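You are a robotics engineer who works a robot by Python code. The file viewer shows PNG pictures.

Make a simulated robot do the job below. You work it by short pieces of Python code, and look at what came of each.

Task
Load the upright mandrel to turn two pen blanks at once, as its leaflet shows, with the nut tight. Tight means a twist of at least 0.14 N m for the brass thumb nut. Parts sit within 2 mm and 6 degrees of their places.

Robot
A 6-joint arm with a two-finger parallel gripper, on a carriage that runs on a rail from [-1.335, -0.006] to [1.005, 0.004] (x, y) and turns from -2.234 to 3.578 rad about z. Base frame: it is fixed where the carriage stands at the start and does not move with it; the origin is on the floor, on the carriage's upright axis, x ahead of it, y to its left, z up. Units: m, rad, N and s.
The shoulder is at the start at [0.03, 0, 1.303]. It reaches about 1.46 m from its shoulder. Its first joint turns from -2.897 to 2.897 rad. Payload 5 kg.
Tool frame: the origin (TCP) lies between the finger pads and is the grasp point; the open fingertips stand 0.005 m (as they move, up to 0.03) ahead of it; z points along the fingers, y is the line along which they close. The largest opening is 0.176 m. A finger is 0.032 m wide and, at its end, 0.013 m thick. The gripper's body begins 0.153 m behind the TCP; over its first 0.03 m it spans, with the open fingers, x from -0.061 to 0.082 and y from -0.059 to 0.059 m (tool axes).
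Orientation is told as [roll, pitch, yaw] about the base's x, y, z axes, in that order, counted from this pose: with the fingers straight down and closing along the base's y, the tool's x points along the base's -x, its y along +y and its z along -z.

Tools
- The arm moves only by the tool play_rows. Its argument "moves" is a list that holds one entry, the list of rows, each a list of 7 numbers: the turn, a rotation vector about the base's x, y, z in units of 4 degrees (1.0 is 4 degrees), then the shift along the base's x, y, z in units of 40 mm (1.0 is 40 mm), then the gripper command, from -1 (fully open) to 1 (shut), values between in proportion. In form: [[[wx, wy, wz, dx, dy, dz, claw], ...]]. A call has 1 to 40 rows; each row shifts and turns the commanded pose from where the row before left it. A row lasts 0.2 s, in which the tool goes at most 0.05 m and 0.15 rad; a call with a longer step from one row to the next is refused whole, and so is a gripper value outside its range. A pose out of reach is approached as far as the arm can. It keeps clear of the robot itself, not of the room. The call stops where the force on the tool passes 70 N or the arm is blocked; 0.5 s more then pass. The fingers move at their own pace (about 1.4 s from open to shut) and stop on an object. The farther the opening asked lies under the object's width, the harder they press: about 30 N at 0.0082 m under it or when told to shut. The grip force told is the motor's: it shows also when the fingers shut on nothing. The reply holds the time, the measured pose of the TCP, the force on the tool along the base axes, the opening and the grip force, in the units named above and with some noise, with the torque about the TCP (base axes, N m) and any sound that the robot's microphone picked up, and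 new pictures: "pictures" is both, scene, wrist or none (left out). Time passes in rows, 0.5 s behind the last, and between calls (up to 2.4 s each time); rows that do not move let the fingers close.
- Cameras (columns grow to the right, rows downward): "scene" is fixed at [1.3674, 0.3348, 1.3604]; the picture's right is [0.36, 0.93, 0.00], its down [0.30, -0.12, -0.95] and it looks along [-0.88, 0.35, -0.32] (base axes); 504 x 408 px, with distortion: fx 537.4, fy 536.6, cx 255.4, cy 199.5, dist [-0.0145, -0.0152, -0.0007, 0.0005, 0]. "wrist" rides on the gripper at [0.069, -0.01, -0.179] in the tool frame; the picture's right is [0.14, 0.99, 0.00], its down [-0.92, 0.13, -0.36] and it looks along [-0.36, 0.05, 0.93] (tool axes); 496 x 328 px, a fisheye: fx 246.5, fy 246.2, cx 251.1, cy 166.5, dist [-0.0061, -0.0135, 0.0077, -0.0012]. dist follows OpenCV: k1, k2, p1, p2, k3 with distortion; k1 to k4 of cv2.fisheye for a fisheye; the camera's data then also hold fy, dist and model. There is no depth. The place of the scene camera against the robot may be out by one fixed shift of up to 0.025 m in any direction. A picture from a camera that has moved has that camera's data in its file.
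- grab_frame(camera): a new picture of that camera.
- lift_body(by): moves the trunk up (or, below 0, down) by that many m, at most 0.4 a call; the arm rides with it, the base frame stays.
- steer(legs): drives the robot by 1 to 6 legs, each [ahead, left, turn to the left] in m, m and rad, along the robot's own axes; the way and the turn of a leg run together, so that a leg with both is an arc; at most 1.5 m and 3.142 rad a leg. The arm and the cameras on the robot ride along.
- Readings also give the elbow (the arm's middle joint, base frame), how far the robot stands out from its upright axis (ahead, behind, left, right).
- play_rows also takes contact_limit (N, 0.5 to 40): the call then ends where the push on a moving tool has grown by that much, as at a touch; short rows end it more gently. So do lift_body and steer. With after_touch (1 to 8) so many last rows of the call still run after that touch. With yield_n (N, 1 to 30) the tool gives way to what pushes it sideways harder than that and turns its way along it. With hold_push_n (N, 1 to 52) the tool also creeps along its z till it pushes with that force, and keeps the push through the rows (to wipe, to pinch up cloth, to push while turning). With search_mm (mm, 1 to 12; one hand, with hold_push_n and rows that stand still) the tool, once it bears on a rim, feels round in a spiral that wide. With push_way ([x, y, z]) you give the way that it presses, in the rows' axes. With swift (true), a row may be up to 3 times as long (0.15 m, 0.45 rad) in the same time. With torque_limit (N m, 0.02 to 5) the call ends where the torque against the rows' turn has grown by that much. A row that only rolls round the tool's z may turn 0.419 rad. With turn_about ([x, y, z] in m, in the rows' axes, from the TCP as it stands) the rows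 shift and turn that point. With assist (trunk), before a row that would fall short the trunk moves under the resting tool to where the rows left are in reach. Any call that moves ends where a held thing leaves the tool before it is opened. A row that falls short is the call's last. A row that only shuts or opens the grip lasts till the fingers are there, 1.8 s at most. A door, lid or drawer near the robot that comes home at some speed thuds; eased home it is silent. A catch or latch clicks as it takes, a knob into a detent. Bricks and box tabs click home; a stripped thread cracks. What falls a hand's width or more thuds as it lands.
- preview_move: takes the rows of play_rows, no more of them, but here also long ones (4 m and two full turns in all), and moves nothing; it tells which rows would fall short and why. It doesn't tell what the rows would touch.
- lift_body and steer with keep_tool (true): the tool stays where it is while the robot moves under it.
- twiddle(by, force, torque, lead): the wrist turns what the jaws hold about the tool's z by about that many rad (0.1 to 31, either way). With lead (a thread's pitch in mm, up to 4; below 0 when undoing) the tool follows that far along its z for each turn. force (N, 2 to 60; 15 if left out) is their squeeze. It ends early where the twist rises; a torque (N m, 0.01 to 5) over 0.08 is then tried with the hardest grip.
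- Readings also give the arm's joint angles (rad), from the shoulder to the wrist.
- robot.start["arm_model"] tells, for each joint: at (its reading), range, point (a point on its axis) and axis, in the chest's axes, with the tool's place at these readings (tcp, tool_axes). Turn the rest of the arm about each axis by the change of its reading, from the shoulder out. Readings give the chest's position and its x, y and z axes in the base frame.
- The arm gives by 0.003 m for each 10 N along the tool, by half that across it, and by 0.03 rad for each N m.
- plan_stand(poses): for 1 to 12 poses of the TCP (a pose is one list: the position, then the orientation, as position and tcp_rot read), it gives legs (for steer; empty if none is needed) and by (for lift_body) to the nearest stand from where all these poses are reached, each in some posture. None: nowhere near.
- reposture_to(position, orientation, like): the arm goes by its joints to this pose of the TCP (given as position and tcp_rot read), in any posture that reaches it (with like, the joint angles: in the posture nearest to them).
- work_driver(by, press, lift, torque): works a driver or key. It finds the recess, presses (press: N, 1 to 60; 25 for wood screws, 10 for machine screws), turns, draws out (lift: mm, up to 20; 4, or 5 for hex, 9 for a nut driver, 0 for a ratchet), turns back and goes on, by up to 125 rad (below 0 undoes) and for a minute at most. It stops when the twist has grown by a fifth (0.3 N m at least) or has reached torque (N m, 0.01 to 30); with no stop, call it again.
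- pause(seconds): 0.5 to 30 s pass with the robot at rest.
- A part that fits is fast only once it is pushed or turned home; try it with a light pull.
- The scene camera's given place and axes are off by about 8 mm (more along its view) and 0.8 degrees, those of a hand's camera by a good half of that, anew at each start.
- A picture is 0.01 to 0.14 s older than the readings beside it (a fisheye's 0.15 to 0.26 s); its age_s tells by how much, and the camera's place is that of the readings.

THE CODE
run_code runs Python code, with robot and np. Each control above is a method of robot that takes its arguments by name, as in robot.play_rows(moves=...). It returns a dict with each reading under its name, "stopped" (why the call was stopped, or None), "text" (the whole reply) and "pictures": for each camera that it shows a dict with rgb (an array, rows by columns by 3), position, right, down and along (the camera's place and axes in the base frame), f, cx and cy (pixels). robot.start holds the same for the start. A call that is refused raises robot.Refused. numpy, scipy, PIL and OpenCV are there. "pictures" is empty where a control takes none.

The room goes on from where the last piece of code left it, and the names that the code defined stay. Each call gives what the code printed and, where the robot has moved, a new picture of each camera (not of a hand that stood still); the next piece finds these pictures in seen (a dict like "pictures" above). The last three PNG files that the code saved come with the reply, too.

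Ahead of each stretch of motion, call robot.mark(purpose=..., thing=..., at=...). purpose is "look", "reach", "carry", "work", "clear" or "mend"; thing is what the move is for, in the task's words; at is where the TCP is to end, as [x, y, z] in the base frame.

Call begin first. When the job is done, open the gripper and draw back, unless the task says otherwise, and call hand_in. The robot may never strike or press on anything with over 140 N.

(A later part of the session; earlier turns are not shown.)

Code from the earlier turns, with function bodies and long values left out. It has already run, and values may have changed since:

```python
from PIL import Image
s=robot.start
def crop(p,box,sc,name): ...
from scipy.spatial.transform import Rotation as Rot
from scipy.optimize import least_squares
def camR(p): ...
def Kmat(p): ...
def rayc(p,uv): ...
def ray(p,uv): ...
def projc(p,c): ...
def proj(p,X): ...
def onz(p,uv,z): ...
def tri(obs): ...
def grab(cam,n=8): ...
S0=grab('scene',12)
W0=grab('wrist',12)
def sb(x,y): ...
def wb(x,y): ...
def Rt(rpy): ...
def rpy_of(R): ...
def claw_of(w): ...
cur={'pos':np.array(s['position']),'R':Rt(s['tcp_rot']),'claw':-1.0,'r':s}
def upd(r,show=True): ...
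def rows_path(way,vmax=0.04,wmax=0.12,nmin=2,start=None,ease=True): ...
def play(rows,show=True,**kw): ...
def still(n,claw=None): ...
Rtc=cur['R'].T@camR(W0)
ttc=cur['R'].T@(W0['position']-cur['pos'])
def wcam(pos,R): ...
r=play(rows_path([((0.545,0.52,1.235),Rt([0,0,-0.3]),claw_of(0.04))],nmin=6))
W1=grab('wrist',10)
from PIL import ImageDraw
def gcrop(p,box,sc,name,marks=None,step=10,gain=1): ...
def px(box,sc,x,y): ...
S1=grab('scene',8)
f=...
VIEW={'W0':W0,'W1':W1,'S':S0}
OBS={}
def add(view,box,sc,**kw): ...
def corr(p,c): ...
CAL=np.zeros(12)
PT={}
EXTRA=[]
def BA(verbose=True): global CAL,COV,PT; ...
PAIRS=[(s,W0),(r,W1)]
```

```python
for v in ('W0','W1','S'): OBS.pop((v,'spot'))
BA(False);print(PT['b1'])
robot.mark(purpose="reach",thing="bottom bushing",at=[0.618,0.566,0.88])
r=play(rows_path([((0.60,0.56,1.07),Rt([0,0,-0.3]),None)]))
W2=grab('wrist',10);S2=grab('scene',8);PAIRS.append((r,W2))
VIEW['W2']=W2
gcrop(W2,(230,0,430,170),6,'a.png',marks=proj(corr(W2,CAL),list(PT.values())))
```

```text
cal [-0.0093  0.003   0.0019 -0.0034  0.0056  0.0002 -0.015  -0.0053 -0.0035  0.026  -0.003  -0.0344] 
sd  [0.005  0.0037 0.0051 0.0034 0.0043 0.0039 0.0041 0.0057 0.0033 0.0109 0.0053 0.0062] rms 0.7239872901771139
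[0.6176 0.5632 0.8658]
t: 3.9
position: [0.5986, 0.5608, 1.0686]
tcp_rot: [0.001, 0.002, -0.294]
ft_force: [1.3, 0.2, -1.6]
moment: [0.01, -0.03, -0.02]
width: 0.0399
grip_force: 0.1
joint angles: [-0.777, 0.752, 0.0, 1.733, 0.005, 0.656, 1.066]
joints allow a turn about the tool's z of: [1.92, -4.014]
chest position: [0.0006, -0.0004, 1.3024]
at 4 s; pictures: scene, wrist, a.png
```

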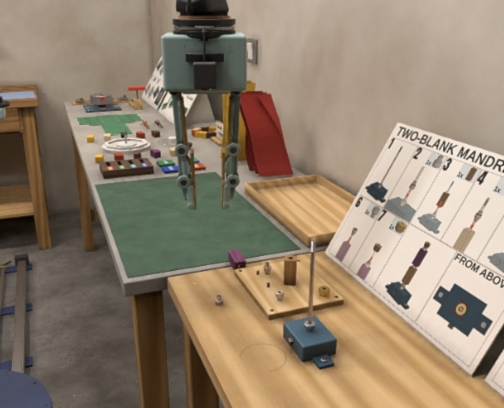

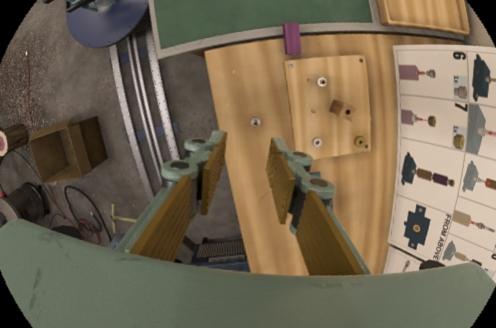

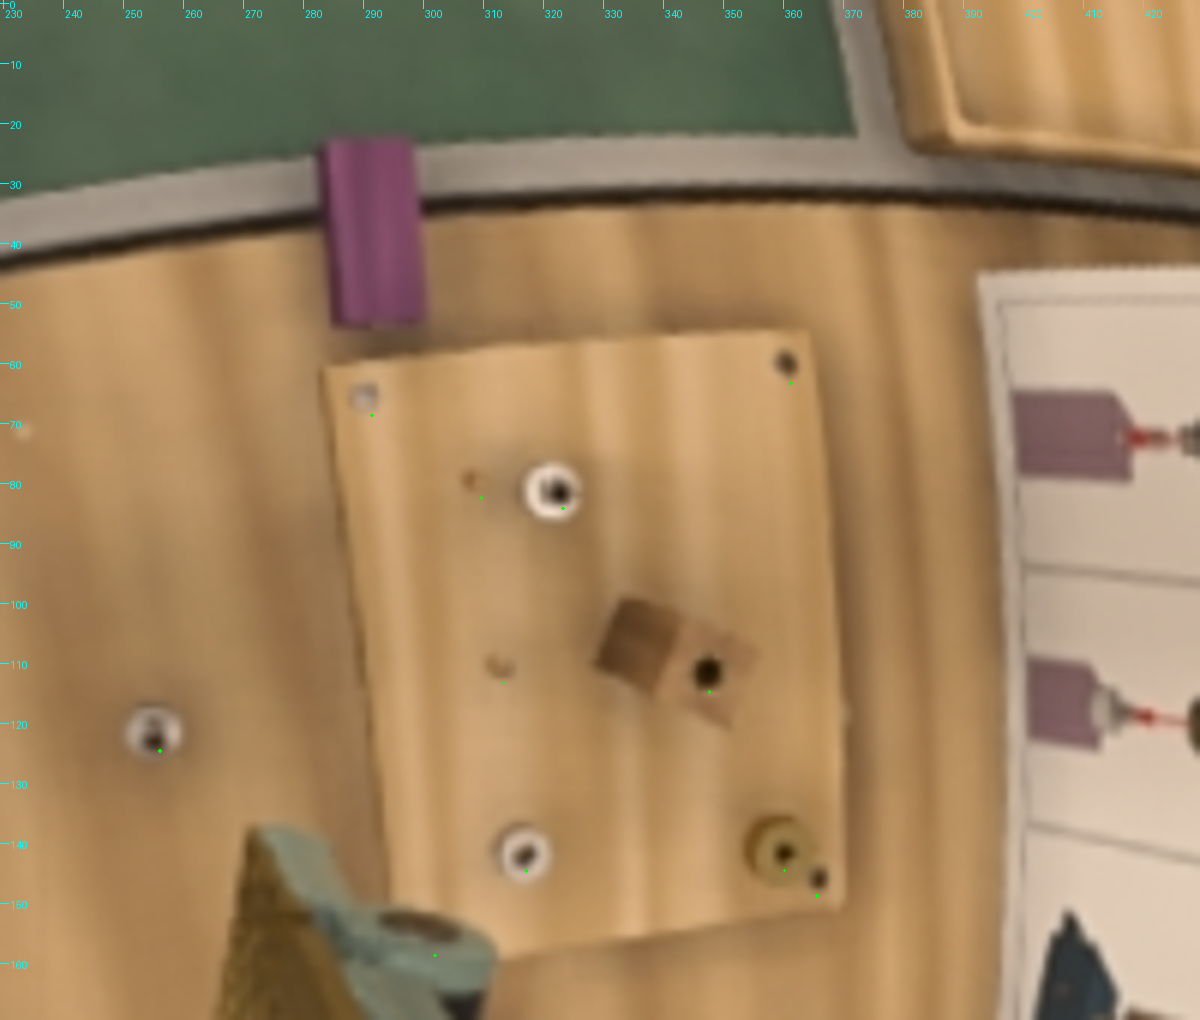

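```python
add('W2',(230,0),6,b1=(154,739),b2=(560,492),b3=(525,855),brown=(708,672),nut=(785,853),h1=(365,397),h3=(786,363),h4=(819,878),p1=(475,480),p2=(501,666))
BA()
for rr,W in PAIRS:
    R=Rt(rr['tcp_rot']);print(R.T@(W['position']-rr['position']),Rot.from_matrix(R.T@camR(W)@Rtc.T).as_rotvec(), Rtc@camR(W).T@(W['position']-rr['position']))
gcrop(W2,(150,115,350,245),6,'a.png')
gcrop(S2,(165,130,255,220),11,'b.png',marks=proj(corr(S2,CAL),[cur['pos']]))
gcrop(W1,(150,115,350,245),6,'c.png',gain=1.5)
```

```text
cal [ 0.0106 -0.0007 -0.0064 -0.0129  0.0258  0.0017 -0.0157 -0.009  -0.0053  0.0114 -0.0086 -0.0304] 
sd  [0.0021 0.0013 0.0055 0.0017 0.0033 0.0041 0.0039 0.0063 0.0033 0.0051 0.0054 0.0057] rms 1.0362870695183948
b1 [0.6215 0.549  0.8803] [2.1 1.7 5.5] {'W1': 0.4, 'W0': 0.2, 'S': 0.0, 'W2': 0.3}
b2 [0.5697 0.6567 0.8987] [2.7 2.1 5.5] {'W1': 0.1, 'W0': 0.1, 'S': 0.1, 'W2': 0.2}
b3 [0.6634 0.6406 0.8914] [2.4 2.  5.5] {'W1': 0.2, 'W0': 0.3, 'S': 0.0, 'W2': 0.2}
brown [0.6144 0.6823 0.9242] [2.7 2.2 5.4] {'W1': 0.3, 'W0': 0.1, 'S': 0.3, 'W2': 0.1}
collar [0.7814 0.6373 0.9026] [2.4 2.3 5.6] {'W0': 0.1, 'S': 0.0}
h1 [0.5415 0.6153 0.8763] [2.5 2.  5.5] {'W1': 0.2, 'W0': 0.4, 'S': 0.1, 'W2': 0.2}
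h2 [0.6887 0.6164 0.8763] [2.4 2.  5.5] {'W0': 0.1, 'S': 0.1}
h3 [0.54   0.7331 0.8763] [3.1 2.5 5.5] {'W1': 0.4, 'W0': 0.2, 'S': 0.1, 'W2': 0.3}
h4 [0.6867 0.7338 0.8762] [2.9 2.5 5.5] {'W1': 0.3, 'S': 0.2, 'W2': 0.4}
nut [0.6736 0.7174 0.8883] [2.8 2.4 5.5] {'W1': 0.3, 'W0': 0.6, 'S': 0.2, 'W2': 0.2}
p1 [0.5656 0.6394 0.8834] [2.6 2.  5.5] {'W1': 0.4, 'W0': 0.7, 'S': 0.3, 'W2': 0.2}
p2 [0.6141 0.6404 0.8837] [2.5 2.  5.5] {'W1': 0.3, 'W0': 0.2, 'S': 0.2, 'W2': 0.1}
tip [0.7813 0.6373 1.0331] [2.4 2.3 5.1] {'W0': 0.1, 'S': 0.1}
[ 0.069  -0.0097 -0.1804] [0. 0. 0.] [ 0.069  -0.0097 -0.1804]
[ 0.0679 -0.0089 -0.1792] [0.     0.0012 0.0011] [ 0.0681 -0.009  -0.1791]
[ 0.0675 -0.0107 -0.1805] [-0.0013  0.0011  0.0003] [ 0.0677 -0.0105 -0.1804]
at 4 s; pictures: a.png, b.png, c.png
```

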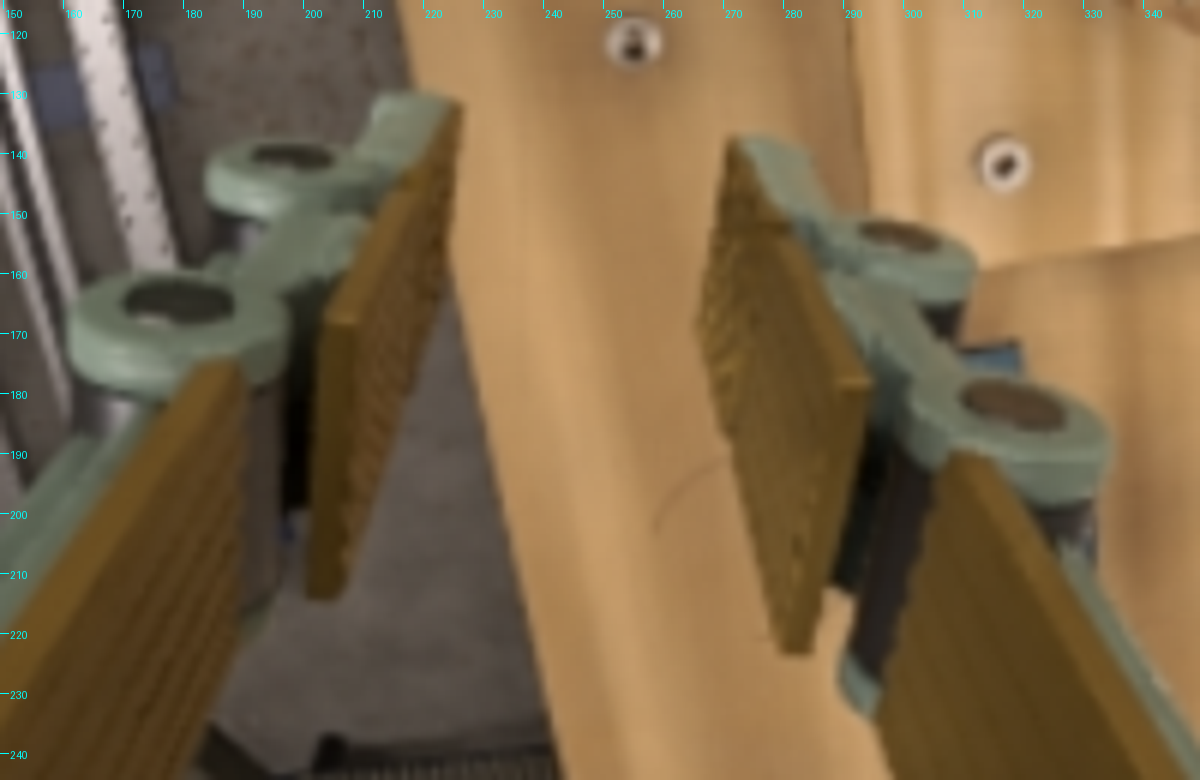

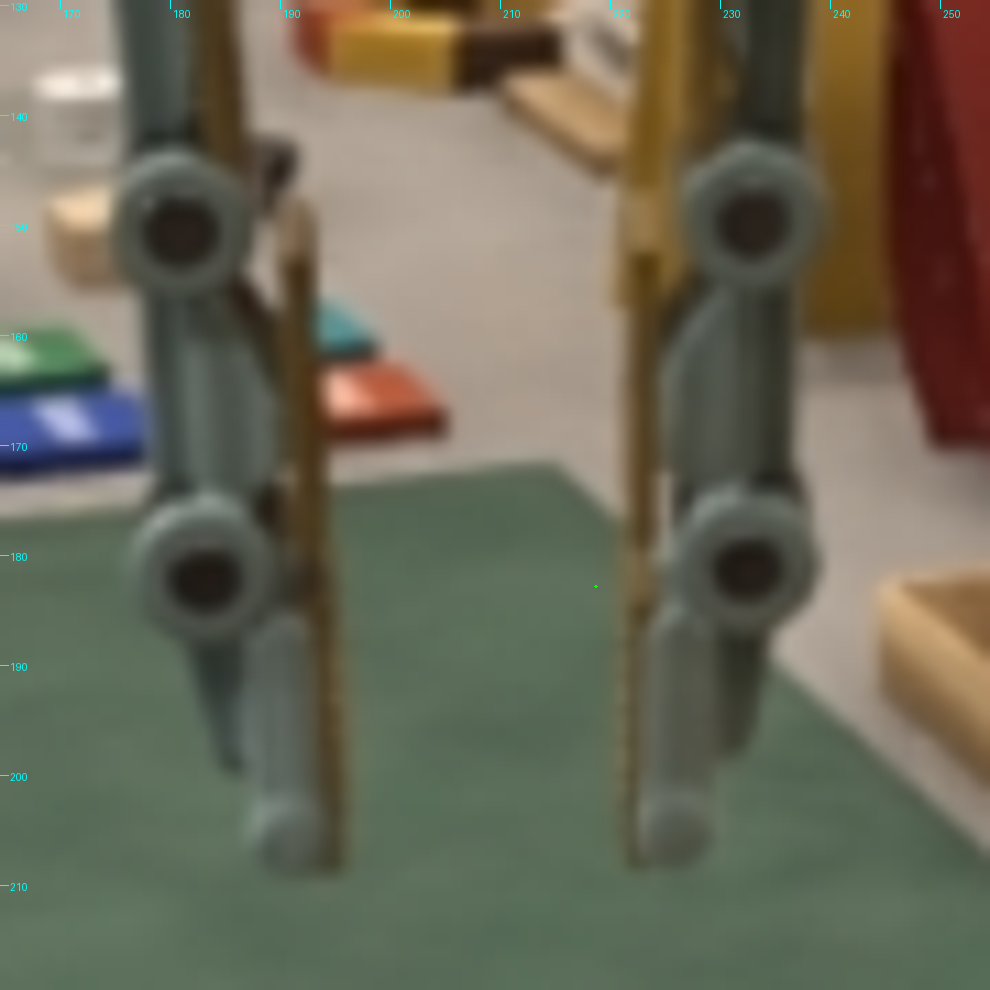

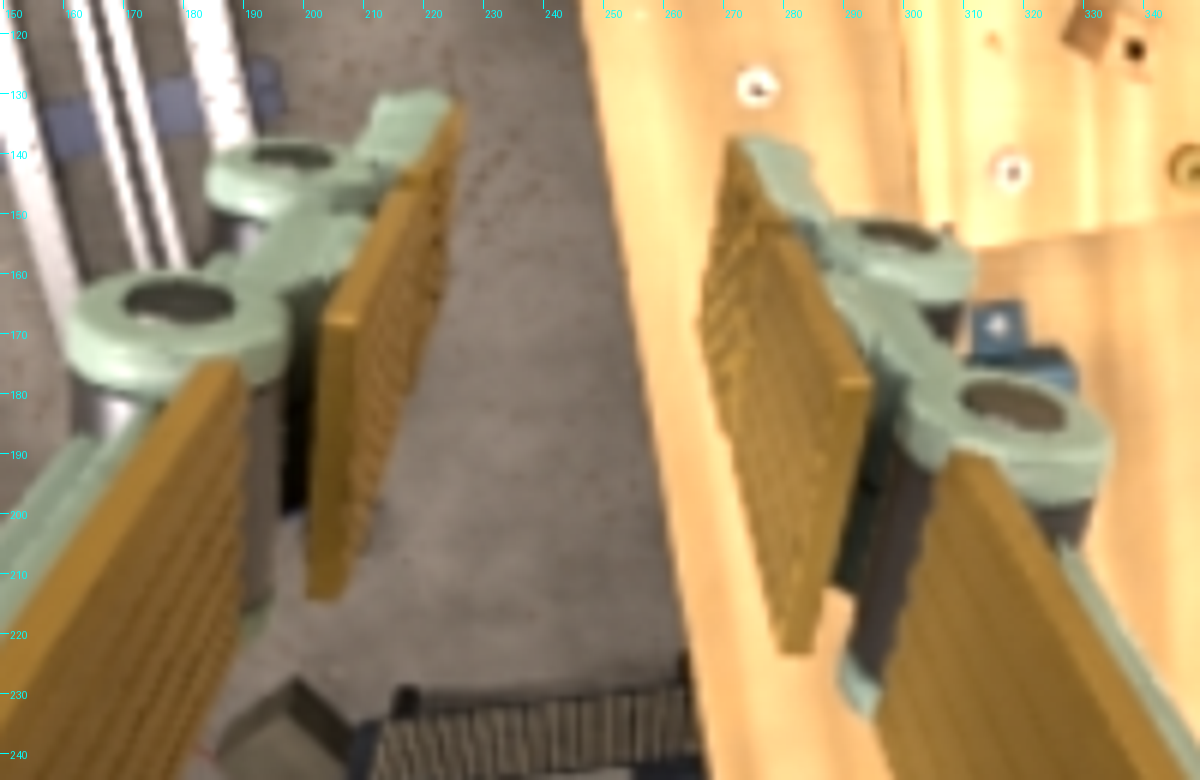

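```python
POSE={'0':(s,W0),'1':PAIRS[1],'2':PAIRS[2]}
def nominal():
    global Rtc,ttc
    Rtc=Rot.from_matrix([Rt(rr['tcp_rot']).T@camR(W) for rr,W in POSE.values()]).mean().as_matrix()
    ttc=np.mean([Rtc@camR(W).T@(W['position']-rr['position']) for rr,W in POSE.values()]+[np.array([0.069,-0.01,-0.179])]*3,0)
def toolpose(i):
    rr,W=POSE[i];R=camR(W)@Rtc.T;p=W['position']-R@ttc
    return (p+np.array(rr['position']))/2,Rot.from_matrix([R,Rt(rr['tcp_rot'])]).mean().as_matrix()
GOBS=[] # (cam,poseid,feature,sx,sy,uv)
def gadd(cam,i,box,sc,L):
    for f,sx,sy,x,y in L: GOBS.append((cam,i,f,sx,sy,np.array(px(box,sc,x,y))))
gadd('W','2',(150,115),6,[('A40',1,-1,179,301),('A40',1,1,1013,406),('B40',1,-1,292,156),('B40',1,1,899,236),('T40',1,-1,463,103),('T40',1,1,727,139),('T40',-1,1,696,322),('M40',1,-1,355,320),('M40',-1,-1,338,601),('M40',1,1,838,385),('M40',-1,1,781,655)])
gadd('S','2',(165,130),11,[('A40',-1,-1,181,231),('A40',-1,1,752,220),('B40',-1,-1,204,580),('B40',-1,1,747,568),('T40',-1,-1,346,876),('T40',-1,1,623,869)])
gadd('S','1',(120,20),9,[('A40',-1,-1,189,129),('A40',-1,1,671,130),('B40',-1,-1,214,441),('B40',-1,1,671,440)])
GP={'A40':np.array([0.018,0.037,-0.065]),'B40':np.array([0.018,0.036,-0.015]),'T40':np.array([0.016,0.02,0.03]),'M40':np.array([0.016,0.02,-0.06])}
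def mkcam(base,pos,C,df=0):
    q={k:v for k,v in base.items()};q['position']=pos;q['right'],q['down'],q['along']=C.T;q['f']=base['f']*(1+df);q['fy']=base['fy']*(1+df);return q
def Wc(pos,R,c=None):
    c=CAL if c is None else c
    return mkcam(W0,pos+R@(ttc+c[3:6]),R@Rtc@Rot.from_rotvec(c[:3]).as_matrix(),c[12])
def Sc(c=None):
    c=CAL if c is None else c
    return mkcam(S0,S0['position']+c[9:12],camR(S0)@Rot.from_rotvec(c[6:9]).as_matrix(),c[13])
CAL=np.zeros(14);DP={};TP={}
def BA(verbose=True,sp=0.0006,sr=0.002):
    global CAL,PT,COV
    nominal()
    names=sorted({k for v,k in OBS if sum(kk==k for _,kk in OBS)>=2});ids=list(POSE);gs=list(GP)
    T0={i:toolpose(i) for i in ids}
    def cam0(v): return Sc() if v=='S' else Wc(*T0[v[1:]])
    X0=np.array([PT[k] if k in PT else tri([(cam0(v),OBS[(v,k)]) for v,kk in OBS if kk==k])[0] for k in names])
    byv={}
    for v,k in OBS:
        if k in names: byv.setdefault(v,[]).append(k)
    n1=14+3*len(names);n2=n1+6*len(ids)
    def un(x):
        c=x[:14];X=dict(zip(names,x[14:n1].reshape(-1,3)));D=dict(zip(ids,x[n1:n2].reshape(-1,6)));G=dict(zip(gs,x[n2:].reshape(-1,3)))
        T={}
        for i in ids:
            dR=Rot.from_rotvec(D[i][3:]).as_matrix();lev=T0[i][1][:,2]*0.15
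            T[i]=(T0[i][0]+D[i][:3]+dR@lev-lev,dR@T0[i][1])
        cams={'W'+i:Wc(*T[i],c) for i in ids};cams['S']=Sc(c)
        return c,X,D,G,T,cams
    def gres(G,T,cams): return [proj(cams['S' if cm=='S' else 'W'+i],T[i][0]+T[i][1]@(G[ft]*[sx,sy,1]))[0]-uv for cm,i,ft,sx,sy,uv in GOBS]
    gw=np.array([0.2 if g[2][0] in 'AB' else 0.5 for g in GOBS])[:,None]
    def f(x):
        c,X,D,G,T,cams=un(x);r=[]
        for v,ks in byv.items(): r.append(((proj(cams[v],[X[k] for k in ks])-np.array([OBS[(v,k)] for k in ks]))/0.22).ravel())
        r.append((np.array(gres(G,T,cams))/gw).ravel())
        r+= [c[:3]/0.007,c[3:6]/0.005,c[6:9]/0.012,c[9:12]/0.018,c[12:]/0.005]
        r+= [D[i]/([sp]*3+[sr]*3) for i in ids]
        r.append(np.array([X[h][2]-X['h1'][2] for h in('h2','h3','h4')])/0.0002)
        r.append((X['tip']-X['collar'])[:2]/0.0003)
        r.append([(G['T40'][0]-0.016)/0.001])
        for e in EXTRA: r.append(np.ravel(e(c,X,G,T)))
        return np.concatenate(r)
    x0=np.r_[CAL,X0.ravel(),np.ravel([DP.get(i,np.zeros(6)) for i in ids]),np.ravel([GP[g] for g in gs])]
    o=least_squares(f,x0,loss='soft_l1',f_scale=2,x_scale=0.001,max_nfev=15)
    CAL,PT,D,G,T,cams=un(o.x);DP.update(D);GP.update(G);TP.update(T);COV=np.linalg.pinv(o.jac.T@o.jac);sd=np.sqrt(np.diag(COV))
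    print('cal',CAL,'\nsd ',sd[:14],'rms',np.sqrt(np.mean(o.fun**2)))
    if verbose:
        for i,k in enumerate(names): print(k,PT[k],(sd[14+3*i:17+3*i]*1000).round(1),{v:round(float(np.linalg.norm(proj(cams[v],PT[k])[0]-OBS[(v,k)])),1) for v,kk in OBS if kk==k})
        for i in ids: print(i,T[i][0],D[i]*1000)
        print(G);print(np.linalg.norm(gres(G,T,cams),axis=1).round(1))
BA()
```

```text
cal [-0.0085 -0.005   0.003  -0.004   0.0032 -0.0008 -0.0222 -0.0044  0.006   0.0071 -0.0067 -0.0221  0.0017 -0.0013] 
sd  [0.0059 0.0033 0.002  0.0021 0.0007 0.0049 0.0045 0.0048 0.0027 0.007  0.0063 0.0067 0.0044 0.0049] rms 4.274335438817835
b1 [0.618  0.5536 0.8817] [3.4 5.1 5.9] {'W1': 1.3, 'W0': 0.2, 'S': 0.7, 'W2': 0.9}
b2 [0.5676 0.6604 0.9003] [3.4 5.3 5.9] {'W1': 1.2, 'W0': 0.3, 'S': 0.2, 'W2': 1.5}
b3 [0.6604 0.6441 0.8925] [3.4 5.2 5.9] {'W1': 1.0, 'W0': 0.6, 'S': 0.3, 'W2': 1.3}
brown [0.6114 0.6854 0.9253] [3.3 5.3 5.8] {'W1': 1.0, 'W0': 0.2, 'S': 0.6, 'W2': 1.6}
collar [0.7797 0.6401 0.9044] [3.8 5.2 5.9] {'W0': 0.3, 'S': 0.2}
h1 [0.5399 0.6197 0.8778] [3.5 5.2 6. ] {'W1': 0.9, 'W0': 0.1, 'S': 0.6, 'W2': 1.4}
h2 [0.687  0.6192 0.8779] [3.6 5.2 6. ] {'W0': 0.1, 'S': 0.5}
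h3 [0.5398 0.7345 0.8777] [3.5 5.5 6. ] {'W1': 0.4, 'W0': 0.4, 'S': 1.1, 'W2': 1.3}
h4 [0.6849 0.7352 0.8775] [3.6 5.6 6. ] {'W1': 0.7, 'S': 1.4, 'W2': 1.3}
nut [0.6715 0.7194 0.8891] [3.5 5.5 5.9] {'W1': 0.7, 'W0': 0.6, 'S': 1.2, 'W2': 1.3}
p1 [0.5638 0.6433 0.8851] [3.4 5.2 6. ] {'W1': 0.9, 'W0': 0.9, 'S': 0.4, 'W2': 1.5}
p2 [0.6116 0.6438 0.8852] [3.4 5.2 5.9] {'W1': 1.3, 'W0': 0.5, 'S': 0.5, 'W2': 1.1}
tip [0.7796 0.6405 1.0351] [3.8 5.1 5.6] {'W0': 1.2, 'S': 0.8}
0 [0.4703 0.4379 1.3227] [ 4.7475 -4.9315  0.5253 -3.1768 -3.5772 -2.1533]
1 [0.5493 0.5093 1.2351] [  3.2258 -10.5554  -0.3817  -2.9402  -2.7262  -0.8854]
2 [0.6067 0.5472 1.0698] [  7.2431 -12.7703   0.7485  -2.2355  -3.2073  -1.4929]
{'A40': array([ 0.0148,  0.038 , -0.0641]), 'B40': array([ 0.0138,  0.0369, -0.014 ]), 'T40': array([0.014 , 0.0185, 0.0286]), 'M40': array([ 0.0145,  0.0212, -0.063 ])}
[0.4 3.8 1.9 3.2 4.6 3.5 4.3 2.6 2.2 2.6 1.8 1.1 0.1 1.5 0.6 2.2 1.3 0.9 0.5 1.4 0.3]
at 4 s; pictures: none, as the robot has not moved
```

```python
import time
_ls=least_squares
def least_squares(f,x0,**kw):
    kw['loss']='linear';kw['max_nfev']=40;return _ls(f,x0,**kw)
t=time.time();BA();print(time.time()-t)
```

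```text
cal [-0.0007  0.009   0.0025 -0.0005  0.0023 -0.002  -0.0142 -0.0035 -0.006   0.0092  0.0044 -0.0317 -0.0027  0.0005] 
sd  [0.0034 0.0016 0.0015 0.0009 0.0003 0.0048 0.0031 0.003  0.0018 0.0048 0.003  0.0056 0.0029 0.0048] rms 0.6860590070034028
b1 [0.6058 0.5716 0.8717] [1.1 0.8 5.3] {'W1': 0.3, 'W0': 0.1, 'S': 0.1, 'W2': 0.2}
b2 [0.5538 0.6809 0.8909] [1.1 1.1 5.3] {'W1': 0.2, 'W0': 0.1, 'S': 0.0, 'W2': 0.2}
b3 [0.6491 0.6644 0.8833] [1.1 1.  5.3] {'W1': 0.1, 'W0': 0.2, 'S': 0.0, 'W2': 0.1}
brown [0.5991 0.7066 0.9167] [1.  1.1 5.3] {'W1': 0.1, 'W0': 0.2, 'S': 0.1, 'W2': 0.1}
collar [0.7693 0.6601 0.8949] [1.3 1.  5.3] {'W0': 0.3, 'S': 0.1}
h1 [0.5253 0.6391 0.8683] [1.2 1.  5.4] {'W1': 0.1, 'W0': 0.3, 'S': 0.2, 'W2': 0.1}
h2 [0.6751 0.6396 0.8683] [1.2 1.  5.4] {'W0': 0.2, 'S': 0.1}
h3 [0.5245 0.7588 0.8684] [1.3 1.5 5.4] {'W1': 0.1, 'W0': 0.3, 'S': 0.1, 'W2': 0.2}
h4 [0.6735 0.7592 0.8683] [1.2 1.4 5.4] {'W1': 0.1, 'S': 0.2, 'W2': 0.1}
nut [0.6601 0.7424 0.8805] [1.2 1.3 5.3] {'W1': 0.1, 'W0': 0.4, 'S': 0.1, 'W2': 0.1}
p1 [0.5496 0.6635 0.8753] [1.1 1.  5.4] {'W1': 0.4, 'W0': 0.7, 'S': 0.3, 'W2': 0.1}
p2 [0.599  0.6643 0.8756] [1.1 1.  5.3] {'W1': 0.3, 'W0': 0.2, 'S': 0.2, 'W2': 0.1}
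tip [0.7691 0.6599 1.0274] [1.3 1.  5.1] {'W0': 0.3, 'S': 0.1}
0 [0.4657 0.4438 1.3224] [ 0.3034  0.2635  0.286   1.7044 -2.266   1.0511]
1 [0.5447 0.5197 1.2353] [-0.5488 -0.2682 -0.244  -2.0902  2.9662  2.3367]
2 [0.5993 0.5604 1.0691] [ 0.2353 -0.0001 -0.0069  0.2706 -0.4779 -3.5212]
{'A40': array([ 0.0169,  0.039 , -0.0592]), 'B40': array([ 0.017 ,  0.0378, -0.0093]), 'T40': array([0.0152, 0.0201, 0.036 ]), 'M40': array([ 0.0155,  0.0229, -0.0555])}
[0.2 0.2 0.3 0.2 0.5 0.2 0.1 0.4 0.5 0.4 0.6 0.1 0.2 0.1 0.  0.2 0.3 0.2 0.1 0.1 0.2]
0.39664483070373535
at 4 s; pictures: none, as the robot has not moved
```

```python
EXTRA.append(lambda c,X,G,T:[(G['T40'][2]-0.0295)/0.0005])
BA()
SC=Sc()
def zat(p,uv,xy):
    d=ray(p,uv)[0];o=p['position'];t=np.dot(np.array(xy[:2])-o[:2],d[:2])/np.dot(d[:2],d[:2]);return o+t*d
c8=lambda x,y:px((200,235),8,x,y);c6=lambda x,y:px((190,220),6,x,y)
zb=PT['h1'][2]
A=onz(SC,c8(553,645),zb);print('board corner',A,zat(SC,c8(554,682),A))
A=onz(SC,c8(1148,515),zb);print('board corner',A,zat(SC,c8(1146,552),A))
def ring(c,r,n=24): a=np.linspace(0,2*np.pi,n,endpoint=False);return np.array(c)+r*np.c_[np.cos(a),np.sin(a),0*a]
def tile(ims,name,cols=None):
    cols=cols or len(ims);w=max(i.width for i in ims);h=max(i.height for i in ims)
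    T=Image.new('RGB',(w*cols,h*(-(-len(ims)//cols))))
    for k,i in enumerate(ims): T.paste(i,(w*(k%cols),h*(k//cols)))
    T.save(name)
ims=[]
for k in ('b1','b2','b3','nut','collar','tip'):
    u,v=proj(SC,PT[k])[0].round().astype(int)
    M=[PT[k]-[0,0,z/1000]+SC['right']*0.012 for z in range(0,26,5)]
    ims.append(gcrop(S0,(u-10,v-7,u+10,v+18),20,None,marks=proj(SC,M)))
tile(ims,'a.png',3)
```

```text
cal [-0.0008  0.009   0.0025 -0.0006  0.0023 -0.008  -0.014  -0.0037 -0.006   0.0083  0.0047 -0.0258 -0.003   0.0003] 
sd  [0.0034 0.0016 0.0015 0.0009 0.0003 0.0013 0.0031 0.003  0.0018 0.0047 0.0029 0.0033 0.0029 0.0048] rms 0.6911899271287575
b1 [0.6058 0.5715 0.8783] [1.1 0.8 1.5] {'W1': 0.3, 'W0': 0.1, 'S': 0.1, 'W2': 0.2}
b2 [0.5539 0.6807 0.8975] [1.1 1.1 1.5] {'W1': 0.2, 'W0': 0.1, 'S': 0.0, 'W2': 0.2}
b3 [0.649  0.6642 0.8899] [1.1 1.  1.5] {'W1': 0.1, 'W0': 0.2, 'S': 0.0, 'W2': 0.1}
brown [0.5991 0.7064 0.9232] [1.  1.1 1.4] {'W1': 0.1, 'W0': 0.2, 'S': 0.1, 'W2': 0.1}
collar [0.7692 0.6599 0.9016] [1.3 1.  1.5] {'W0': 0.3, 'S': 0.1}
h1 [0.5253 0.639  0.875 ] [1.2 0.9 1.6] {'W1': 0.1, 'W0': 0.3, 'S': 0.2, 'W2': 0.1}
h2 [0.6751 0.6394 0.875 ] [1.2 1.  1.6] {'W0': 0.2, 'S': 0.1}
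h3 [0.5245 0.7585 0.875 ] [1.3 1.4 1.6] {'W1': 0.1, 'W0': 0.3, 'S': 0.1, 'W2': 0.2}
h4 [0.6734 0.7589 0.8749] [1.2 1.4 1.6] {'W1': 0.1, 'S': 0.2, 'W2': 0.1}
nut [0.66   0.7421 0.8871] [1.1 1.3 1.5] {'W1': 0.1, 'W0': 0.4, 'S': 0.1, 'W2': 0.1}
p1 [0.5497 0.6634 0.8819] [1.1 1.  1.6] {'W1': 0.4, 'W0': 0.7, 'S': 0.3, 'W2': 0.1}
p2 [0.599  0.6641 0.8822] [1.1 1.  1.5] {'W1': 0.3, 'W0': 0.2, 'S': 0.2, 'W2': 0.1}
tip [0.769  0.6598 1.0338] [1.3 1.  1.1] {'W0': 0.3, 'S': 0.1}
0 [0.4657 0.4438 1.3224] [ 0.3222  0.2761  0.2674  1.7316 -2.3167  0.9974]
1 [0.5447 0.5197 1.2352] [-0.5475 -0.2782 -0.312  -2.1218  2.9904  2.352 ]
2 [0.5993 0.5604 1.0691] [ 0.2162 -0.0031  0.0732  0.2729 -0.4254 -3.4986]
{'A40': array([ 0.0168,  0.0389, -0.0654]), 'B40': array([ 0.017 ,  0.0378, -0.0156]), 'T40': array([0.0152, 0.02  , 0.0296]), 'M40': array([ 0.0155,  0.0228, -0.0618])}
[0.2 0.2 0.3 0.2 0.5 0.2 0.1 0.4 0.5 0.4 0.6 0.1 0.2 0.1 0.  0.2 0.3 0.2 0.1 0.1 0.2]
board corner [0.6887 0.629  0.875 ] [0.6888 0.6293 0.8664]
board corner [0.6858 0.7658 0.875 ] [0.6858 0.7659 0.8661]
at 4 s; pictures: a.png
```

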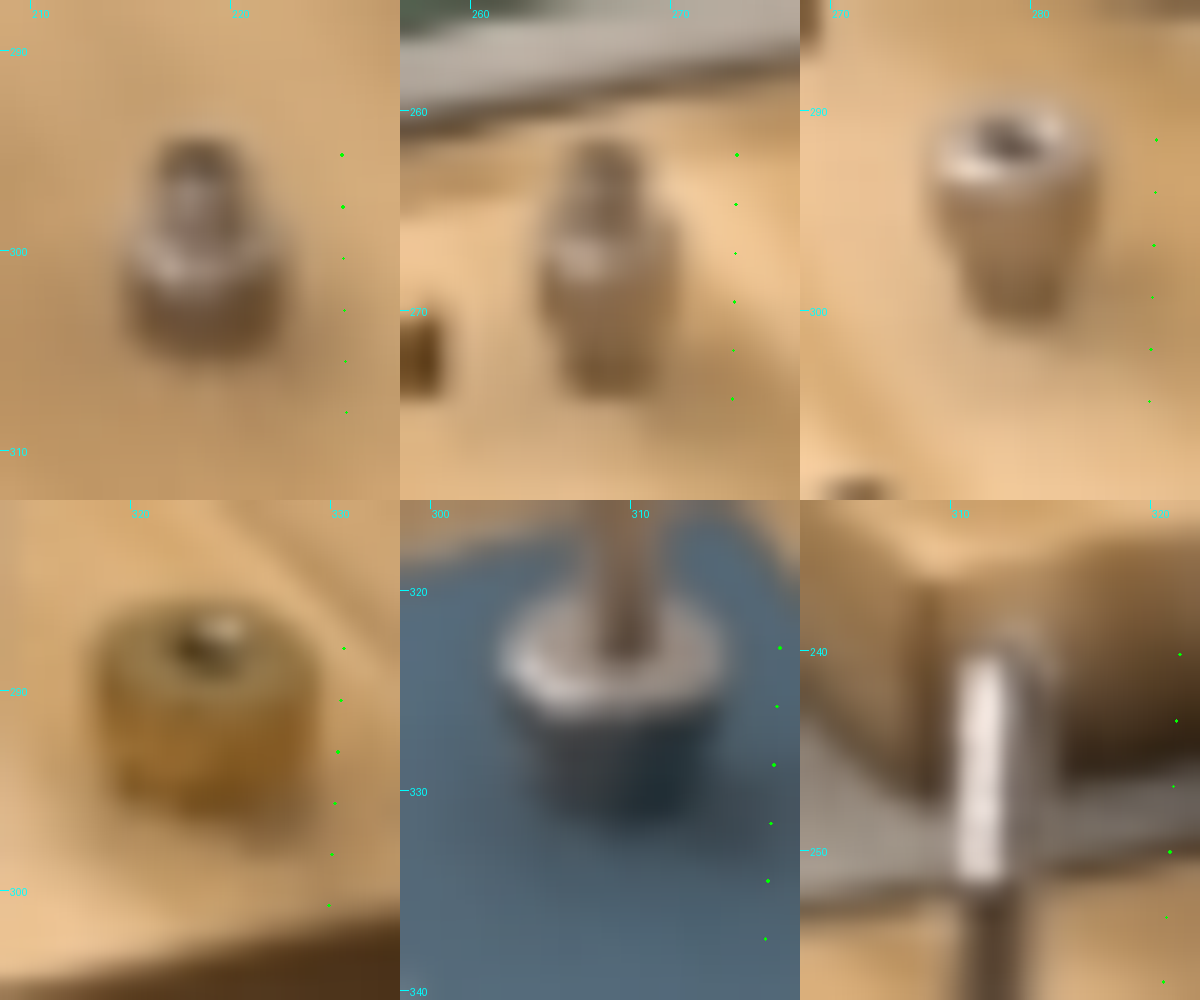

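```python
SV={'1':S1,'2':S2};WV={'0':W0,'1':W1,'2':W2}
def snap(n=8):
    i=str(len(WV));W=grab('wrist',n);S=grab('scene',n);WV[i]=W;SV[i]=S;ALLPOSE[i]=(cur['r'],W)
    cur['pos'],cur['R']=toolpose(i);cur['i']=i
    print('snap',i,cur['pos'],rpy_of(cur['R']));return i
ALLPOSE=dict(POSE)
def nominal():
    global Rtc,ttc
    Rtc=Rot.from_matrix([Rt(rr['tcp_rot']).T@camR(W) for rr,W in ALLPOSE.values()]).mean().as_matrix()
    ttc=np.mean([Rtc@camR(W).T@(W['position']-rr['position']) for rr,W in ALLPOSE.values()]+[np.array([0.069,-0.01,-0.179])]*3,0)
def toolpose(i):
    rr,W=ALLPOSE[i];R=camR(W)@Rtc.T;p=W['position']-R@ttc
    return p,R
cur['pos'],cur['R']=toolpose('2')
for i in '012': print(toolpose(i)[0],rpy_of(toolpose(i)[1]))
robot.mark(purpose="reach",thing="bottom bushing",at=[0.6058,0.5715,0.894])
r=play(rows_path([((0.6058,0.5715,0.925),Rt([0,0,-0.3]),claw_of(0.032))]))
i=snap()
gcrop(WV[i],(200,0,440,190),5,'a.png',marks=proj(Wc(*toolpose(i)),list(PT.values())))
gcrop(SV[i],(175,210,265,315),10,'b.png')
```

```text
[0.4649 0.4434 1.3226] [ 0.0006 -0.0018 -0.0005]
[0.5461 0.5206 1.2354] [-0.0045  0.0014 -0.3036]
[0.5994 0.5599 1.0695] [ 0.0019  0.0024 -0.2938]
t: 5.4
position: [0.6048, 0.5695, 0.9238]
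tcp_rot: [-0.001, 0.002, -0.3]
ft_force: [0.2, 0.2, 0.8]
moment: [0.02, -0.02, -0.02]
width: 0.0322
grip_force: 0.0
joint angles: [-0.78, 0.937, 0.0, 1.716, 0.002, 0.489, 1.08]
joints allow a turn about the tool's z of: [1.92, -4.014]
chest position: [0.0007, -0.0004, 1.3024]
snap 3 [0.6051 0.5697 0.9243] [-0.0005  0.0024 -0.2997]
at 5 s; pictures: scene, wrist, a.png, b.png
```

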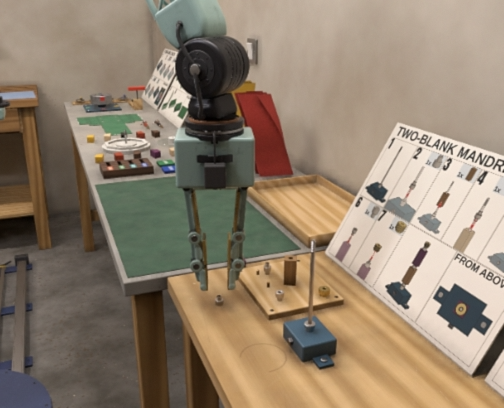

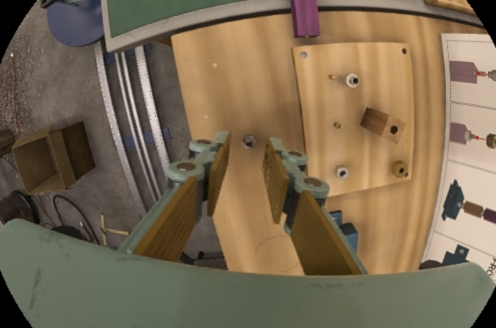

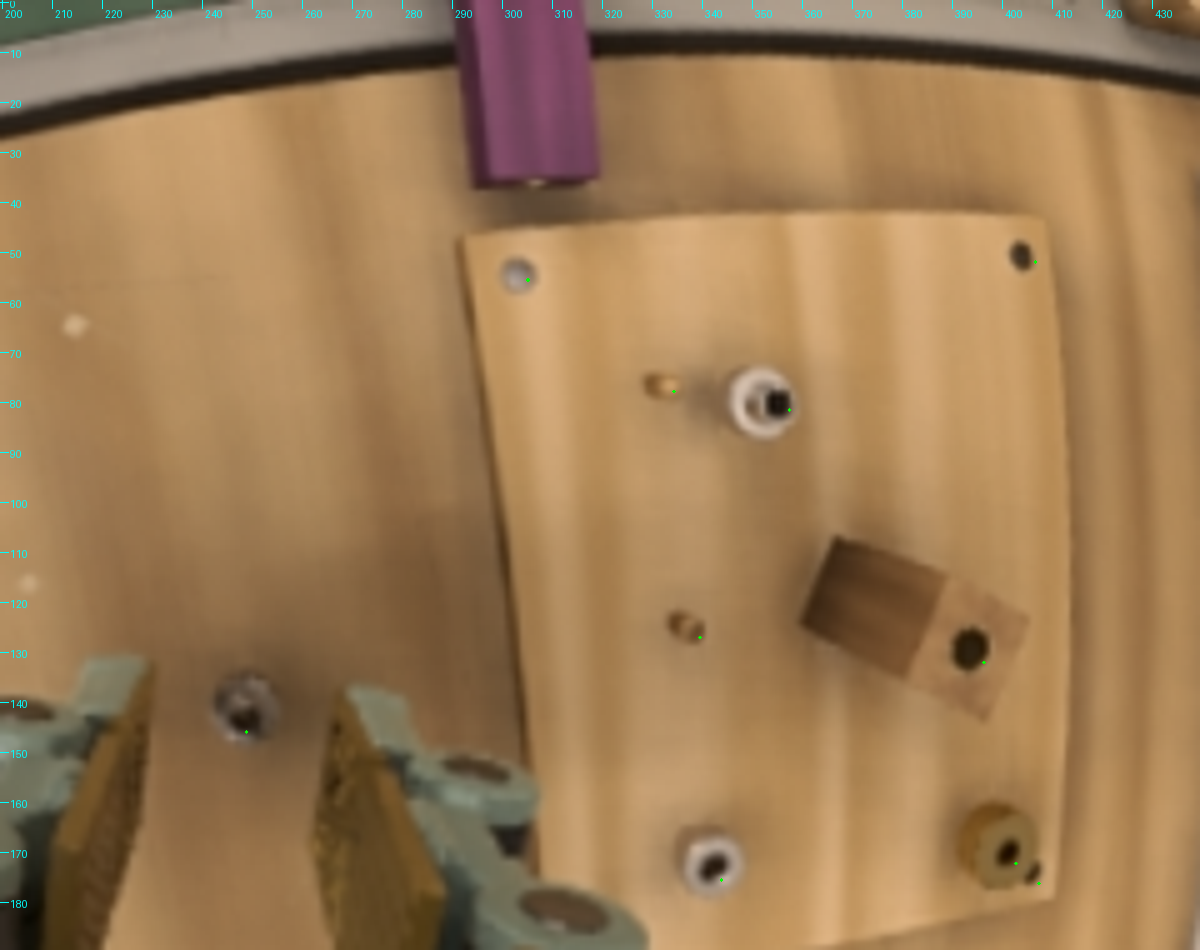

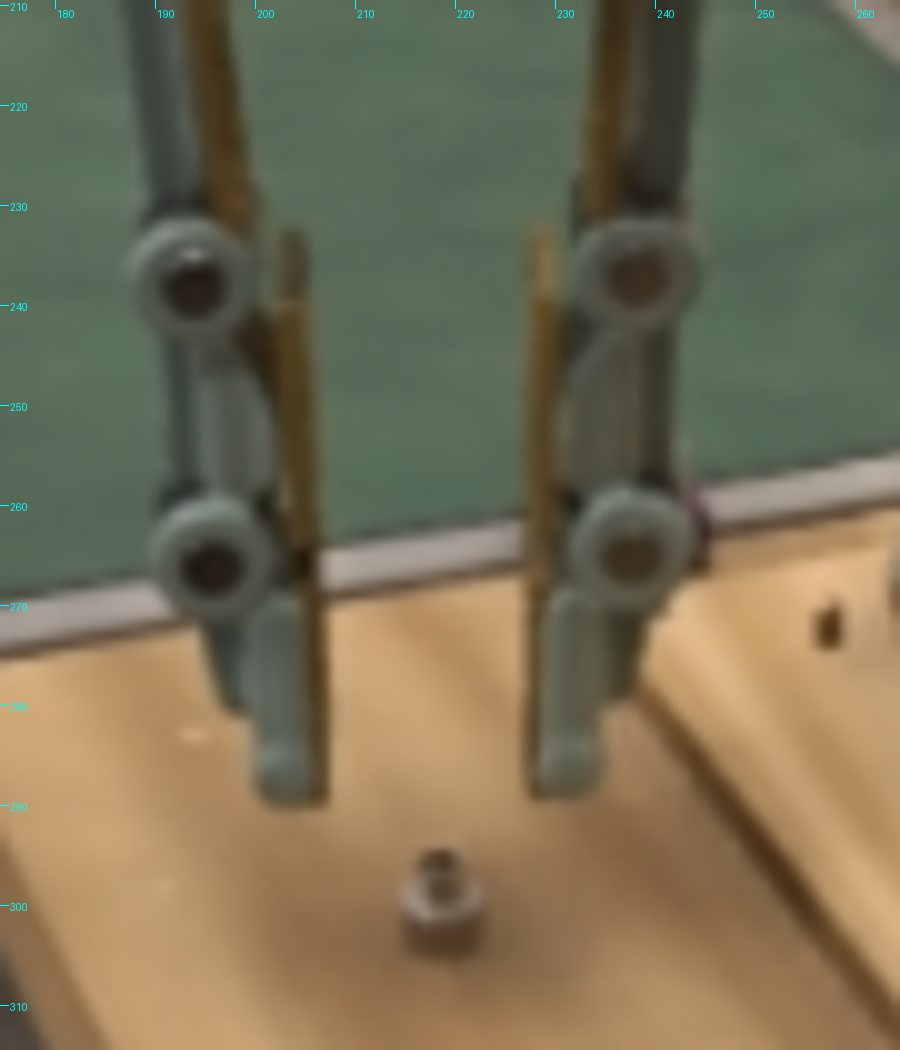

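```python
POSE['3']=ALLPOSE['3']
add('W3',(200,0),5,b1=(246,719),b2=(778,403),b3=(713,866),brown=(970,649),nut=(1008,852),h1=(518,275),h3=(1021,255),p1=(667,386),p2=(693,631),spot=(75,326),spot2=(28,583))
add('W2',(230,0),6,spot=(22,431));add('W1',(255,50),9,spot=(59,397),spot2=(15,607));add('S',(190,220),6,spot=(26,380));add('W0',(270,100),8,spot2=(31,356));add('S',(175,210),10,spot2=(163,885))
gadd('S','3',(175,210),10,[('A32',-1,-1,192,285),('A32',-1,1,637,278),('B32',-1,-1,212,567),('B32',-1,1,632,558),('T32',-1,-1,328,806),('T32',-1,1,528,799)])
gadd('W','3',(200,0),5,[('A32',1,1,564,910),('B32',1,1,476,769),('T32',1,-1,155,665),('T32',1,1,333,689)])
for k in 'ABT': GP[k+'32']=GP[k+'40']-[0,0.004,0]
def tie(w): return lambda c,X,G,T:np.r_[np.ravel([(G[k+w]-G[k+'40'])-(G['B'+w]-G['B40']) for k in 'AT' if k+w in G])/0.0001,(G['B'+w][0]-G['B40'][0])/0.0001]
EXTRA.append(tie('32'));EXTRA.append(lambda c,X,G,T:[(G['B32'][2]-G['B40'][2]+0.0002)/0.0002])
BA(sp=0.0008)
```

```text
cal [ 0.0014  0.0104  0.002  -0.0001  0.002  -0.0103 -0.0155 -0.0045 -0.0064  0.0131  0.0041 -0.0233 -0.0019  0.0001] 
sd  [0.0026 0.0014 0.0014 0.0007 0.0002 0.001  0.0028 0.0025 0.0015 0.0043 0.0025 0.003  0.0023 0.0047] rms 0.7761371058319627
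b1 [0.6047 0.5721 0.8757] [0.7 0.6 1.1] {'W1': 0.2, 'W0': 0.1, 'S': 0.2, 'W2': 0.5, 'W3': 0.3}
b2 [0.5526 0.6818 0.8951] [0.7 0.8 1.1] {'W1': 0.2, 'W0': 0.2, 'S': 0.1, 'W2': 0.2, 'W3': 0.1}
b3 [0.6483 0.6652 0.8874] [0.8 0.8 1.1] {'W1': 0.2, 'W0': 0.1, 'S': 0.1, 'W2': 0.2, 'W3': 0.2}
brown [0.5981 0.7077 0.9209] [0.7 0.8 1. ] {'W1': 0.2, 'W0': 0.3, 'S': 0.1, 'W2': 0.2, 'W3': 0.3}
collar [0.7691 0.6613 0.8992] [1.  0.8 1.1] {'W0': 0.2, 'S': 0.1}
h1 [0.5237 0.6396 0.8723] [0.8 0.7 1.1] {'W1': 0.2, 'W0': 0.5, 'S': 0.1, 'W2': 0.1, 'W3': 0.3}
h2 [0.6743 0.6405 0.8723] [0.9 0.8 1.1] {'W0': 0.2, 'S': 0.1}
h3 [0.5227 0.7602 0.8723] [0.9 1.1 1.1] {'W1': 0.2, 'W0': 0.4, 'S': 0.0, 'W2': 0.1, 'W3': 0.2}
h4 [0.6729 0.7609 0.8723] [0.9 1.  1.1] {'W1': 0.1, 'S': 0.1, 'W2': 0.1}
nut [0.6594 0.7439 0.8849] [0.8 1.  1.1] {'W1': 0.1, 'W0': 0.4, 'S': 0.1, 'W2': 0.1, 'W3': 0.1}
p1 [0.5484 0.6645 0.8796] [0.8 0.8 1.2] {'W1': 0.3, 'W0': 0.8, 'S': 0.2, 'W2': 0.2, 'W3': 0.2}
p2 [0.5984 0.6652 0.8801] [0.8 0.8 1.1] {'W1': 0.5, 'W0': 0.2, 'S': 0.1, 'W2': 0.2, 'W3': 0.3}
spot [0.5198 0.5508 0.8604] [0.8 0.7 1.2] {'W3': 0.2, 'W2': 0.3, 'W1': 0.2, 'S': 0.1}
spot2 [0.5715 0.5313 0.8607] [0.8 0.7 1.1] {'W3': 0.2, 'W1': 0.2, 'W0': 0.6, 'S': 0.1}
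tip [0.7689 0.6612 1.0327] [1.  0.8 1. ] {'W0': 0.4, 'S': 0.1}
0 [0.4654 0.4437 1.3228] [ 0.3074  0.3037  0.2099  0.736  -1.5563  0.5222]
1 [0.5445 0.5193 1.2353] [-1.1252 -0.7919  0.0583 -3.2464  2.797   3.446 ]
2 [0.5992 0.5603 1.0683] [-0.1597  0.6507 -1.2165 -1.1511  0.1043 -2.7728]
3 [0.6059 0.57   0.9252] [ 0.9516 -0.1707  0.9943  2.8926  1.0005 -1.341 ]
{'A40': array([ 0.0171,  0.0393, -0.0663]), 'B40': array([ 0.0174,  0.0381, -0.0162]), 'T40': array([0.0154, 0.0203, 0.0296]), 'M40': array([ 0.0156,  0.0231, -0.0624]), 'A32': array([ 0.0171,  0.0356, -0.0664]), 'B32': array([ 0.0173,  0.0343, -0.0163]), 'T32': array([0.0154, 0.0165, 0.0295])}
[0.1 0.2 0.3 0.1 0.5 0.1 0.4 0.4 0.5 0.4 0.6 0.2 0.2 0.2 0.1 0.3 0.3 0.2 0.1 0.2 0.3 0.  0.4 0.1 0.2 0.1 0.2 0.2 0.1 0.6 0.6]
at 5 s; pictures: none, as the robot has not moved
```

```python
def rel(d,R=None,claw=None,**kw): return rows_path([(cur['pos']+np.array(d),R,claw)],**kw)
tgt=np.array([0.6047,0.5721,0.8913])
robot.mark(purpose="reach",thing="bottom bushing",at=tgt.tolist())
r=play(rel(tgt-TP['3'][0],vmax=0.008),contact_limit=6)
if not r['stopped']:
    r=play(still(2,1.0))
i=snap()
gcrop(WV[i],(210,110,300,200),10,'a.png',marks=proj(Wc(*toolpose(i)),list(PT.values())))
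gcrop(SV[i],(175,220,265,325),10,'b.png')
```

```text
t: 7.5
position: [0.6048, 0.5728, 0.892]
tcp_rot: [0.0, 0.0, -0.3]
ft_force: [0.6, -0.6, 0.5]
moment: [-0.02, 0.05, 0.0]
width: 0.0322
grip_force: 0.1
joint angles: [-0.784, 0.981, 0.0, 1.709, 0.003, 0.45, 1.082]
joints allow a turn about the tool's z of: [1.92, -4.014]
chest position: [0.0006, -0.0003, 1.3024]
t: 8.5
position: [0.6044, 0.5729, 0.8918]
tcp_rot: [0.0, 0.0, -0.3]
ft_force: [-0.5, -1.1, -0.3]
mean force: [-0.19, -0.15, 0.02]
moment: [0.0, 0.01, 0.01]
width: 0.0139
grip_force: 29.4
joint angles: [-0.784, 0.981, 0.0, 1.709, 0.003, 0.45, 1.082]
joints allow a turn about the tool's z of: [1.92, -4.014]
chest position: [0.0007, -0.0004, 1.3024]
snap 4 [0.6045 0.5728 0.8916] [ 0.0035 -0.0003 -0.3006]
at 9 s; pictures: scene, wrist, a.png, b.png
```

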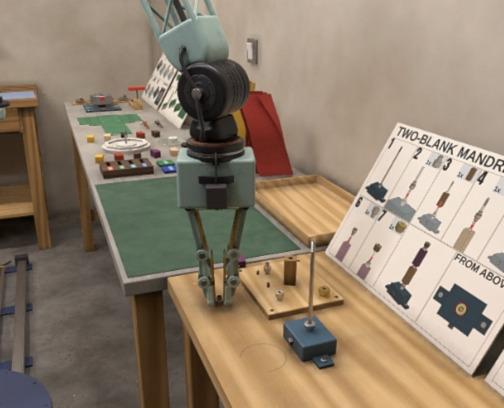

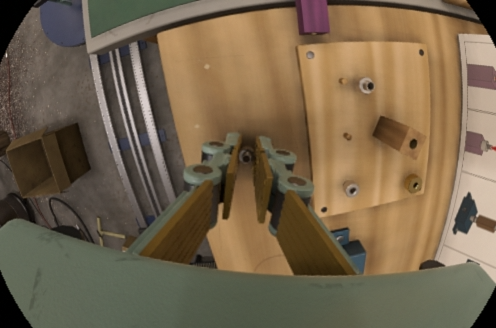

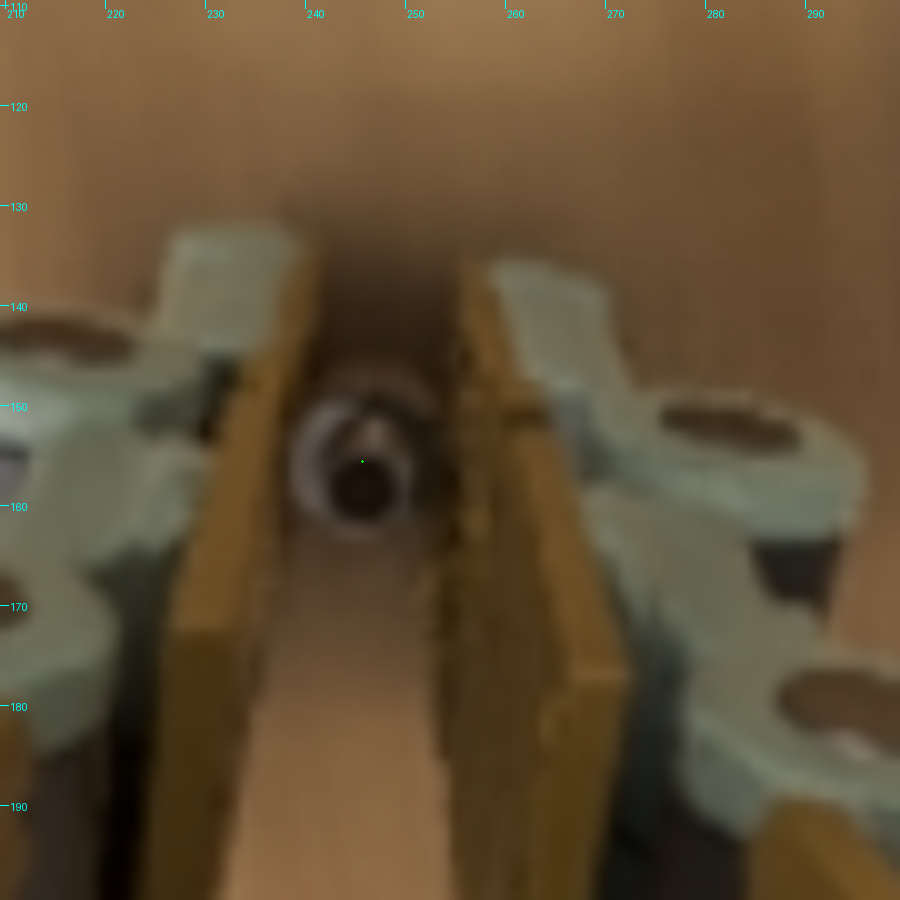

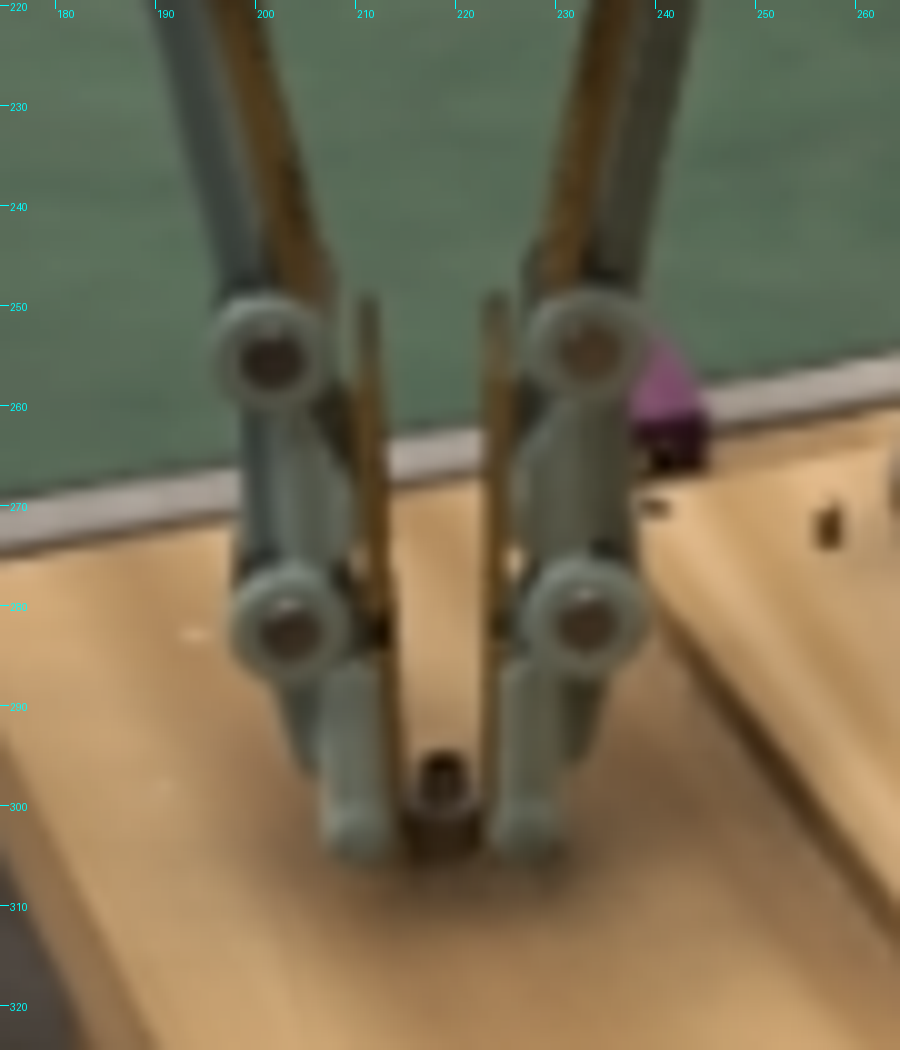

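```python
gcrop(WV['4'],(185,30,445,260),5,'a.png',marks=proj(Wc(*toolpose('4')),list(PT.values())))
```

```text
at 9 s; pictures: a.png
```

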